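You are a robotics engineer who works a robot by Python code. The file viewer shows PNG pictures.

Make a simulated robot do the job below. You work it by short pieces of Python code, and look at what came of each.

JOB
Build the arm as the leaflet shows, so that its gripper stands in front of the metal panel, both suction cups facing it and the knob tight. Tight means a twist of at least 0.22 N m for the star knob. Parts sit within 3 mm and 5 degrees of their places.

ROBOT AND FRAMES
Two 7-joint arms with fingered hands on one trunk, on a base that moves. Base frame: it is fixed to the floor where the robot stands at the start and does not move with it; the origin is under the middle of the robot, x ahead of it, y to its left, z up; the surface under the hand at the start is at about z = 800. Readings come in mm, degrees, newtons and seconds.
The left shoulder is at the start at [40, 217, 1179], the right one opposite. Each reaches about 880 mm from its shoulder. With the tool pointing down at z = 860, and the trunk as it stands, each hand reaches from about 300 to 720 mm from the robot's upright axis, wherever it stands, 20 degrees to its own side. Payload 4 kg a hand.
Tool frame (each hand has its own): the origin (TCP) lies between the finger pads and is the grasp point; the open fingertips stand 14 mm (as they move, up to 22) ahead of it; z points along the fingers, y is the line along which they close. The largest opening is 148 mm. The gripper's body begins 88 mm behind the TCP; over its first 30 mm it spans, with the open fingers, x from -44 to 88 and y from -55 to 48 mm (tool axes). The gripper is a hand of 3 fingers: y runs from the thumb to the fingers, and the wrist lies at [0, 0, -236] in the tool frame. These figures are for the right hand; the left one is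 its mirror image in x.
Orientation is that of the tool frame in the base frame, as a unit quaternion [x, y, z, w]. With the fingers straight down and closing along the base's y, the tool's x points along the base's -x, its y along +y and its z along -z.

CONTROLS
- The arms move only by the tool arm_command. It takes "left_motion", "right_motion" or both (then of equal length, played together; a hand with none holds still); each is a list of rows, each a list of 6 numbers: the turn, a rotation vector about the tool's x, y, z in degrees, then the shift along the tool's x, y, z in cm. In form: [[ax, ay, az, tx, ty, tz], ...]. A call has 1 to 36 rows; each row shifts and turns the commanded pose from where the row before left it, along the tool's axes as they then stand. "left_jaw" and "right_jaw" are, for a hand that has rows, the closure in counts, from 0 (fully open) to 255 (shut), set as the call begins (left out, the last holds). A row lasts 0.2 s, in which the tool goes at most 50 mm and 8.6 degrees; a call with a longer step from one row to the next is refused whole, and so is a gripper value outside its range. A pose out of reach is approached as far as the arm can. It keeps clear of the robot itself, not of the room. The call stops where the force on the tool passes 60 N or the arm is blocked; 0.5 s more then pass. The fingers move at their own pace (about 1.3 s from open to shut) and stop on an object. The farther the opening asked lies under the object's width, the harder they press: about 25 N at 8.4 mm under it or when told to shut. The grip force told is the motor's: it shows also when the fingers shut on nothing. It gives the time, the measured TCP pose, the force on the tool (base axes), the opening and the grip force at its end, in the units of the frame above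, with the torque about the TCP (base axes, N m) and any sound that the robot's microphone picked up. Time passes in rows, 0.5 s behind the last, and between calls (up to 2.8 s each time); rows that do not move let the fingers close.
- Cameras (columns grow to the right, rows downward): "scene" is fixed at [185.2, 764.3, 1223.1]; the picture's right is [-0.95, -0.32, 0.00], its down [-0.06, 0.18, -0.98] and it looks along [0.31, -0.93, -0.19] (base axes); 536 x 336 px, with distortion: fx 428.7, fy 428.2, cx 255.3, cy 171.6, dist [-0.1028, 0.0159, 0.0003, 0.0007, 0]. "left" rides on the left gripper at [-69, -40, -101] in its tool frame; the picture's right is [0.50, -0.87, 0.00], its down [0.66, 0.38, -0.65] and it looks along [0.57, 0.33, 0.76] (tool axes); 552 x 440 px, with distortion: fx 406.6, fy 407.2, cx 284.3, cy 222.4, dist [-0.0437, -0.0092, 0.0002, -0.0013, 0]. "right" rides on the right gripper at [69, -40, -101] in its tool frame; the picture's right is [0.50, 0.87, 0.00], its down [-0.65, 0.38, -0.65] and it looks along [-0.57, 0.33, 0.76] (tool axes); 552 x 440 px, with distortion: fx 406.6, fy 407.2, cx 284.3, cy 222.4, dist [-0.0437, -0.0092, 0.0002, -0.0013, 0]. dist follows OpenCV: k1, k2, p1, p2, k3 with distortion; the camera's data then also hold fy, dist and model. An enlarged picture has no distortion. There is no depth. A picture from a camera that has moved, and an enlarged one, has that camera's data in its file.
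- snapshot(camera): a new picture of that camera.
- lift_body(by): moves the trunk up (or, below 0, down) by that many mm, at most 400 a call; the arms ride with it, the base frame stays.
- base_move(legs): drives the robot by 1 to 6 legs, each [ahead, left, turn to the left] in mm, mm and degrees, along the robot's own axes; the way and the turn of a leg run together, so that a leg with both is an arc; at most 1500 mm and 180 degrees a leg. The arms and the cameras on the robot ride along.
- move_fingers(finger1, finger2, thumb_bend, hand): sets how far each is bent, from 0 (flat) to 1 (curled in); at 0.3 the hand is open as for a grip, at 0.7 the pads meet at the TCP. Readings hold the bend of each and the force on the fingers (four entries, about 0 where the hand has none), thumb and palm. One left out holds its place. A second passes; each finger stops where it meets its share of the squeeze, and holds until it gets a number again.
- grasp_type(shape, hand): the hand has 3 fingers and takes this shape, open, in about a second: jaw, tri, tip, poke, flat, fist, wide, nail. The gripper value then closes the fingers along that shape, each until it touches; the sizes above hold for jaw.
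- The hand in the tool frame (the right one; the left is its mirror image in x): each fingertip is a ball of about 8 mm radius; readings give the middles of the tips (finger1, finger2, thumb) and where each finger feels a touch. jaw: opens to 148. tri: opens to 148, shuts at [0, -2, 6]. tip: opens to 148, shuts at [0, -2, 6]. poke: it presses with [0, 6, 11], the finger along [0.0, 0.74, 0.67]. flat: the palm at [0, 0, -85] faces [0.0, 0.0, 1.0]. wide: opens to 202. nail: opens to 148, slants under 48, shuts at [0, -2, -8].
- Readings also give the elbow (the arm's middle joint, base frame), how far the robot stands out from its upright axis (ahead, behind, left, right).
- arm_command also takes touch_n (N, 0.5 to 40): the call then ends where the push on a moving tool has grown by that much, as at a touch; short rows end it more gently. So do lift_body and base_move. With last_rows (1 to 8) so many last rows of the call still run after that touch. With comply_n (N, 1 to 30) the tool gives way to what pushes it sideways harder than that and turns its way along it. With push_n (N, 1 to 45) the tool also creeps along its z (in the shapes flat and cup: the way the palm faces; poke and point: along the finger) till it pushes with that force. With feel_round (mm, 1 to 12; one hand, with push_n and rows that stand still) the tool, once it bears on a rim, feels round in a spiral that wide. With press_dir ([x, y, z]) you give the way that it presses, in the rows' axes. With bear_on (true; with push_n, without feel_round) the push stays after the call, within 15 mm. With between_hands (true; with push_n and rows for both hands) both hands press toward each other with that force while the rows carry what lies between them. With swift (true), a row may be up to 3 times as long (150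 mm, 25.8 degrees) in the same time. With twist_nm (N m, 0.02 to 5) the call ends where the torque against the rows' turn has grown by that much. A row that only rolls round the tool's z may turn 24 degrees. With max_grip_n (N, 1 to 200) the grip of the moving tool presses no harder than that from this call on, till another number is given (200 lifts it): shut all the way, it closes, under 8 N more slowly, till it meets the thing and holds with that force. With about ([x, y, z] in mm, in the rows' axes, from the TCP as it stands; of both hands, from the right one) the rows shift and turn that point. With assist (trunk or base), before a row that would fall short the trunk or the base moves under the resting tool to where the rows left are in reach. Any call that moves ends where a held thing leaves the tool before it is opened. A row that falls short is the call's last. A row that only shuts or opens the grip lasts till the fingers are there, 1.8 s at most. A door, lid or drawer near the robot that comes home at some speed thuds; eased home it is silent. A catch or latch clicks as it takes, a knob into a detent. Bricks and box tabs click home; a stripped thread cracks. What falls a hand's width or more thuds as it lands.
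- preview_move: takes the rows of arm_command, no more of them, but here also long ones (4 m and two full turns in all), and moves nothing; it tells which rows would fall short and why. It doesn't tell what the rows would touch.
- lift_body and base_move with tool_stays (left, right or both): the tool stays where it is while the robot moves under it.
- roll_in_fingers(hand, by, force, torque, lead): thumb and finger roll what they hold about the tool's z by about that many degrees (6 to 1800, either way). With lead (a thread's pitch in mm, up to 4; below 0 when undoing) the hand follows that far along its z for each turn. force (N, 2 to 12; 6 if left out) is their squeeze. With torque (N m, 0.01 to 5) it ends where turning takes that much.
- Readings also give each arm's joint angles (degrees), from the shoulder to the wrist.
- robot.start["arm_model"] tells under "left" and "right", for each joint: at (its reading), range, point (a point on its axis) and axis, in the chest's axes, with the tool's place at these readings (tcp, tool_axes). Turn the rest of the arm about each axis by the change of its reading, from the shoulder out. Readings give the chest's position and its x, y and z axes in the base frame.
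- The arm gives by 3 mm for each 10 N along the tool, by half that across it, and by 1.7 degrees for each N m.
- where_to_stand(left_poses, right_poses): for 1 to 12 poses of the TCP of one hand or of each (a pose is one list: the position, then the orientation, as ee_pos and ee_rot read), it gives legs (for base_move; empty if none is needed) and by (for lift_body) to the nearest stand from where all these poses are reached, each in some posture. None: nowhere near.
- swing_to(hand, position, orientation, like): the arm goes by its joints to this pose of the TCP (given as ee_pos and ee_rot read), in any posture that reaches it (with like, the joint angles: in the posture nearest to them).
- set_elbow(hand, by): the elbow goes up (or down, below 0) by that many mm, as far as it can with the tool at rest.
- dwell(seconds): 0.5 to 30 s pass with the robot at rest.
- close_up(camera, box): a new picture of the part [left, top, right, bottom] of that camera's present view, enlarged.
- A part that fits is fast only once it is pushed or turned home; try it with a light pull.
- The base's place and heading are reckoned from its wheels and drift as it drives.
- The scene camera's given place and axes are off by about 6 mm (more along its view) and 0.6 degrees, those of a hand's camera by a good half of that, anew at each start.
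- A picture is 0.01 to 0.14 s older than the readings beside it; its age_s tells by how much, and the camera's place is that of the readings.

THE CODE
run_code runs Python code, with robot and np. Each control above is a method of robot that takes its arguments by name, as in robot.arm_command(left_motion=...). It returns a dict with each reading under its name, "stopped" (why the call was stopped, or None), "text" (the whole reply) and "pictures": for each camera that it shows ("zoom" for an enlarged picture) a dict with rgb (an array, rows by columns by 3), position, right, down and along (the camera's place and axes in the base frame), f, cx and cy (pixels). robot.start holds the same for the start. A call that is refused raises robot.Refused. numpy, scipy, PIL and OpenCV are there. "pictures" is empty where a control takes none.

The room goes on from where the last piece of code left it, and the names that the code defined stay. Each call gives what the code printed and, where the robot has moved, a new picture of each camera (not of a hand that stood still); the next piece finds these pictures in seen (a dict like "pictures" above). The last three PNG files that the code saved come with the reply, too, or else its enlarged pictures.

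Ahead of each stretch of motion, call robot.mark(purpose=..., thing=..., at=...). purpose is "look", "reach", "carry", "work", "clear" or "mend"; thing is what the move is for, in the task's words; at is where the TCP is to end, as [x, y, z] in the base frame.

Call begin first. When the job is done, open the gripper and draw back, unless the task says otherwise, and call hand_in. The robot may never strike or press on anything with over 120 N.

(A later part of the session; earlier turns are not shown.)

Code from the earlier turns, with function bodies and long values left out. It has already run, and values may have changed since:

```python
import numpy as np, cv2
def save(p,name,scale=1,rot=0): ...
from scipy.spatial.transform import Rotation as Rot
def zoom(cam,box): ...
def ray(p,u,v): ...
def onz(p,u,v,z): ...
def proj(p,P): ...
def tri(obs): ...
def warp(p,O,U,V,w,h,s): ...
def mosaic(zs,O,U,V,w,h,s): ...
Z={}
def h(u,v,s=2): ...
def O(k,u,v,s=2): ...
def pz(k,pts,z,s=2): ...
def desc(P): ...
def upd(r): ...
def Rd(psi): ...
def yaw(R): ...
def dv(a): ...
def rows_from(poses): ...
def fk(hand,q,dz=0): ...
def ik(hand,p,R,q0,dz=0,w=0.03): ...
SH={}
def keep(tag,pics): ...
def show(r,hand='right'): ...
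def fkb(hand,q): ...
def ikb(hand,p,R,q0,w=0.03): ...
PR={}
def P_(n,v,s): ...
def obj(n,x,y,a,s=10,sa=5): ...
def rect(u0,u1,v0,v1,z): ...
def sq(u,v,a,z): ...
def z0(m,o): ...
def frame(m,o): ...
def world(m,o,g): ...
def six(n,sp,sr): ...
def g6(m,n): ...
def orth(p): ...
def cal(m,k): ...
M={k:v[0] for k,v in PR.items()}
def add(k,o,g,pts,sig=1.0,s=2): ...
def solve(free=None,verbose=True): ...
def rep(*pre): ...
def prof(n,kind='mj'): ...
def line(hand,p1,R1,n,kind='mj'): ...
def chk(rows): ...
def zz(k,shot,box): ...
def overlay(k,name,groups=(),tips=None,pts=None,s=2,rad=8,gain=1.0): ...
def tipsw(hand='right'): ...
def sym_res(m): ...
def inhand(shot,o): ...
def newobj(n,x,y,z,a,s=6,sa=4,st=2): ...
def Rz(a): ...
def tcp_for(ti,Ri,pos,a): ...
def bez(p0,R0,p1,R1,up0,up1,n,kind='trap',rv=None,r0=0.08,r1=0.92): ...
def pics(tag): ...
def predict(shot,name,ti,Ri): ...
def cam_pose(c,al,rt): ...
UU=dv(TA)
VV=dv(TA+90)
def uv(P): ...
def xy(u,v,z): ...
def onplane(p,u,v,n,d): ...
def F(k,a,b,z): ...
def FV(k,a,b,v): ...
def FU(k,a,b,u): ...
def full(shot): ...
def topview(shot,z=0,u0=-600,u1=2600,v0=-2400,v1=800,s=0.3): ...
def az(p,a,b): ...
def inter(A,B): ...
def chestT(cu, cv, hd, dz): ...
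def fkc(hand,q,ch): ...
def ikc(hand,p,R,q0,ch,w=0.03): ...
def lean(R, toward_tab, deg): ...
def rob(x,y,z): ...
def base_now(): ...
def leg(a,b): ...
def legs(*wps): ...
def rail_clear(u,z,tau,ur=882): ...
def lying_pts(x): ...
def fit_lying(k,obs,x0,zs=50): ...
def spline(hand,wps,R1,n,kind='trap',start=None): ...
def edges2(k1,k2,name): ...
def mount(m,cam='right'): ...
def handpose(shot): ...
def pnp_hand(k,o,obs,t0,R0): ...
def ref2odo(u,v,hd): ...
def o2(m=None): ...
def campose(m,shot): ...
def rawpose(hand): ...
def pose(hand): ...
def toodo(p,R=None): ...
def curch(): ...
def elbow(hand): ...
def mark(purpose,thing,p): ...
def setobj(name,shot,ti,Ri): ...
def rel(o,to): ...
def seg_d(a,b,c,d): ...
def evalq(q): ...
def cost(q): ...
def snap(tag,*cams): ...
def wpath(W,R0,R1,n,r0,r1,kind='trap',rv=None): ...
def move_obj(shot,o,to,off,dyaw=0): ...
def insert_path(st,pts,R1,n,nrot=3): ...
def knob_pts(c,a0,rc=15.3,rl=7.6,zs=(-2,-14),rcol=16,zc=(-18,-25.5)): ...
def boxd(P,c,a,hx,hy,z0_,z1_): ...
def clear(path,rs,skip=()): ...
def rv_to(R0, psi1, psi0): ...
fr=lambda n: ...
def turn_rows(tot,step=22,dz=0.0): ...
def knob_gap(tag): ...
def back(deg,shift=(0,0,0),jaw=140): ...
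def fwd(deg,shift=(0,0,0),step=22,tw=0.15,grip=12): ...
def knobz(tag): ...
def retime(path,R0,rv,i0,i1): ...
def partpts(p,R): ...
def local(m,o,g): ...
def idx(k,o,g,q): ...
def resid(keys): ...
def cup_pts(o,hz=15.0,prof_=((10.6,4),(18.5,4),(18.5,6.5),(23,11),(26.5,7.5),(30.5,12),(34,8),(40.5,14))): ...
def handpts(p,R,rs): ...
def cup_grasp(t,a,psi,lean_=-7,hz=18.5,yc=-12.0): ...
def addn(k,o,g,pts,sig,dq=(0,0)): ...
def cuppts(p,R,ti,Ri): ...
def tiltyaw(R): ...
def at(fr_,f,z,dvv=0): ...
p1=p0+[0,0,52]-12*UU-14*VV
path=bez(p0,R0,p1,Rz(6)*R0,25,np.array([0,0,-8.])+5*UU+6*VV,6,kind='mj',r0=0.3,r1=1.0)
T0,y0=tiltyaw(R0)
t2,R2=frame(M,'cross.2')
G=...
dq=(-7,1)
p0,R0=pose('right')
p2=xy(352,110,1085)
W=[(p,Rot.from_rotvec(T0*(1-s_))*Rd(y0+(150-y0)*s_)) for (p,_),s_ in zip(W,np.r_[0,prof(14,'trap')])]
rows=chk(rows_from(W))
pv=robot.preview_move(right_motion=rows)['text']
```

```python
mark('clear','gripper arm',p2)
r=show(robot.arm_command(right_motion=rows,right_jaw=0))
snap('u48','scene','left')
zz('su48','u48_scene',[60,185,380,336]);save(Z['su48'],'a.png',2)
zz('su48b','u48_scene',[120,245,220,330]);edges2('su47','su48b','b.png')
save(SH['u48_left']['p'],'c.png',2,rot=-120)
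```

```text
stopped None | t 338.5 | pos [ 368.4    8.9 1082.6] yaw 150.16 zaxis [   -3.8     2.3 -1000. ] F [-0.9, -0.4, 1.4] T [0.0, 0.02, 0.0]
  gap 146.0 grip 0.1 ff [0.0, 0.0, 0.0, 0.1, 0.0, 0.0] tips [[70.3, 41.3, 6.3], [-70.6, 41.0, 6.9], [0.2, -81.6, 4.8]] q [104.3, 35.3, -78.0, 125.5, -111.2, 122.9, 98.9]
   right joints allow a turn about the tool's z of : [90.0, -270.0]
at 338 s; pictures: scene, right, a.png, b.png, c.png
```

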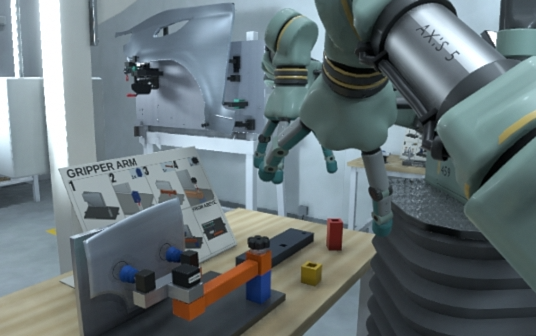

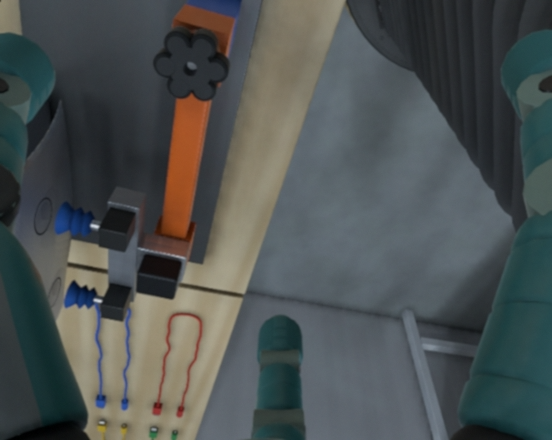

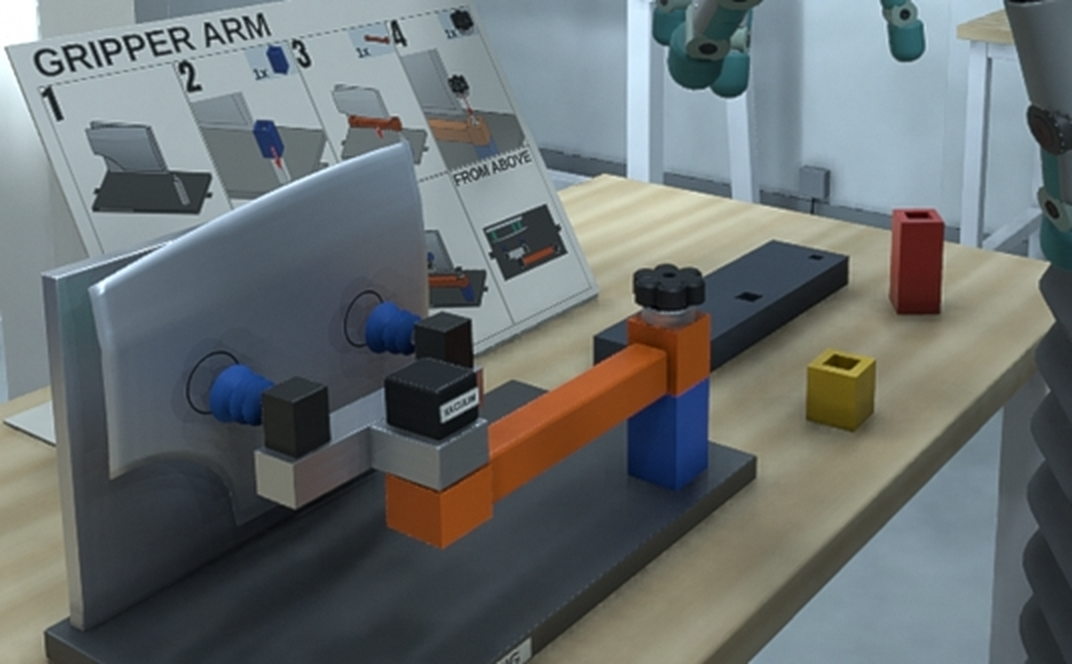

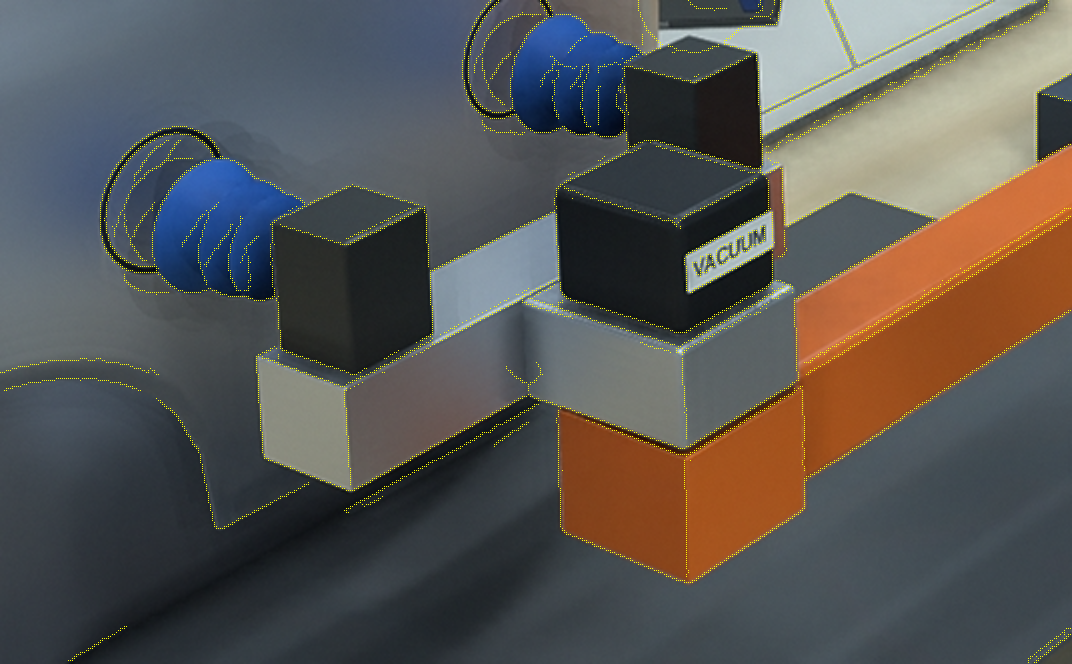

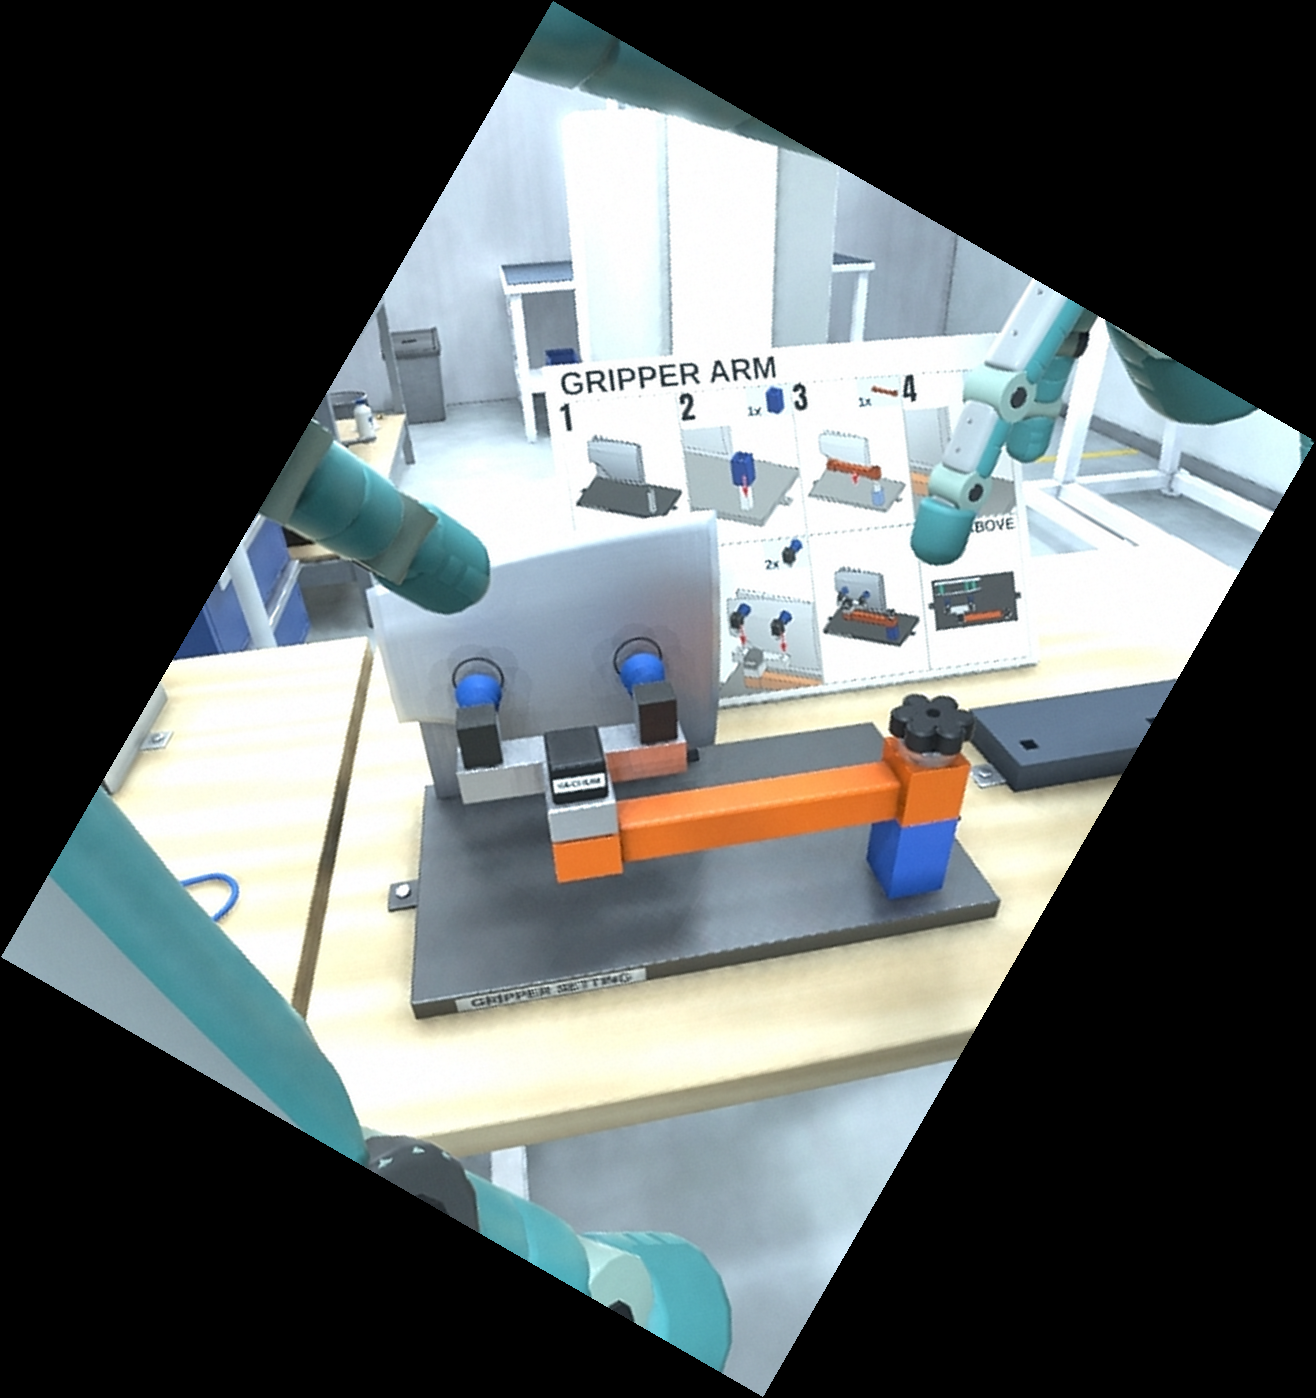

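Request:
hand_in()

```text
Handed in.
```

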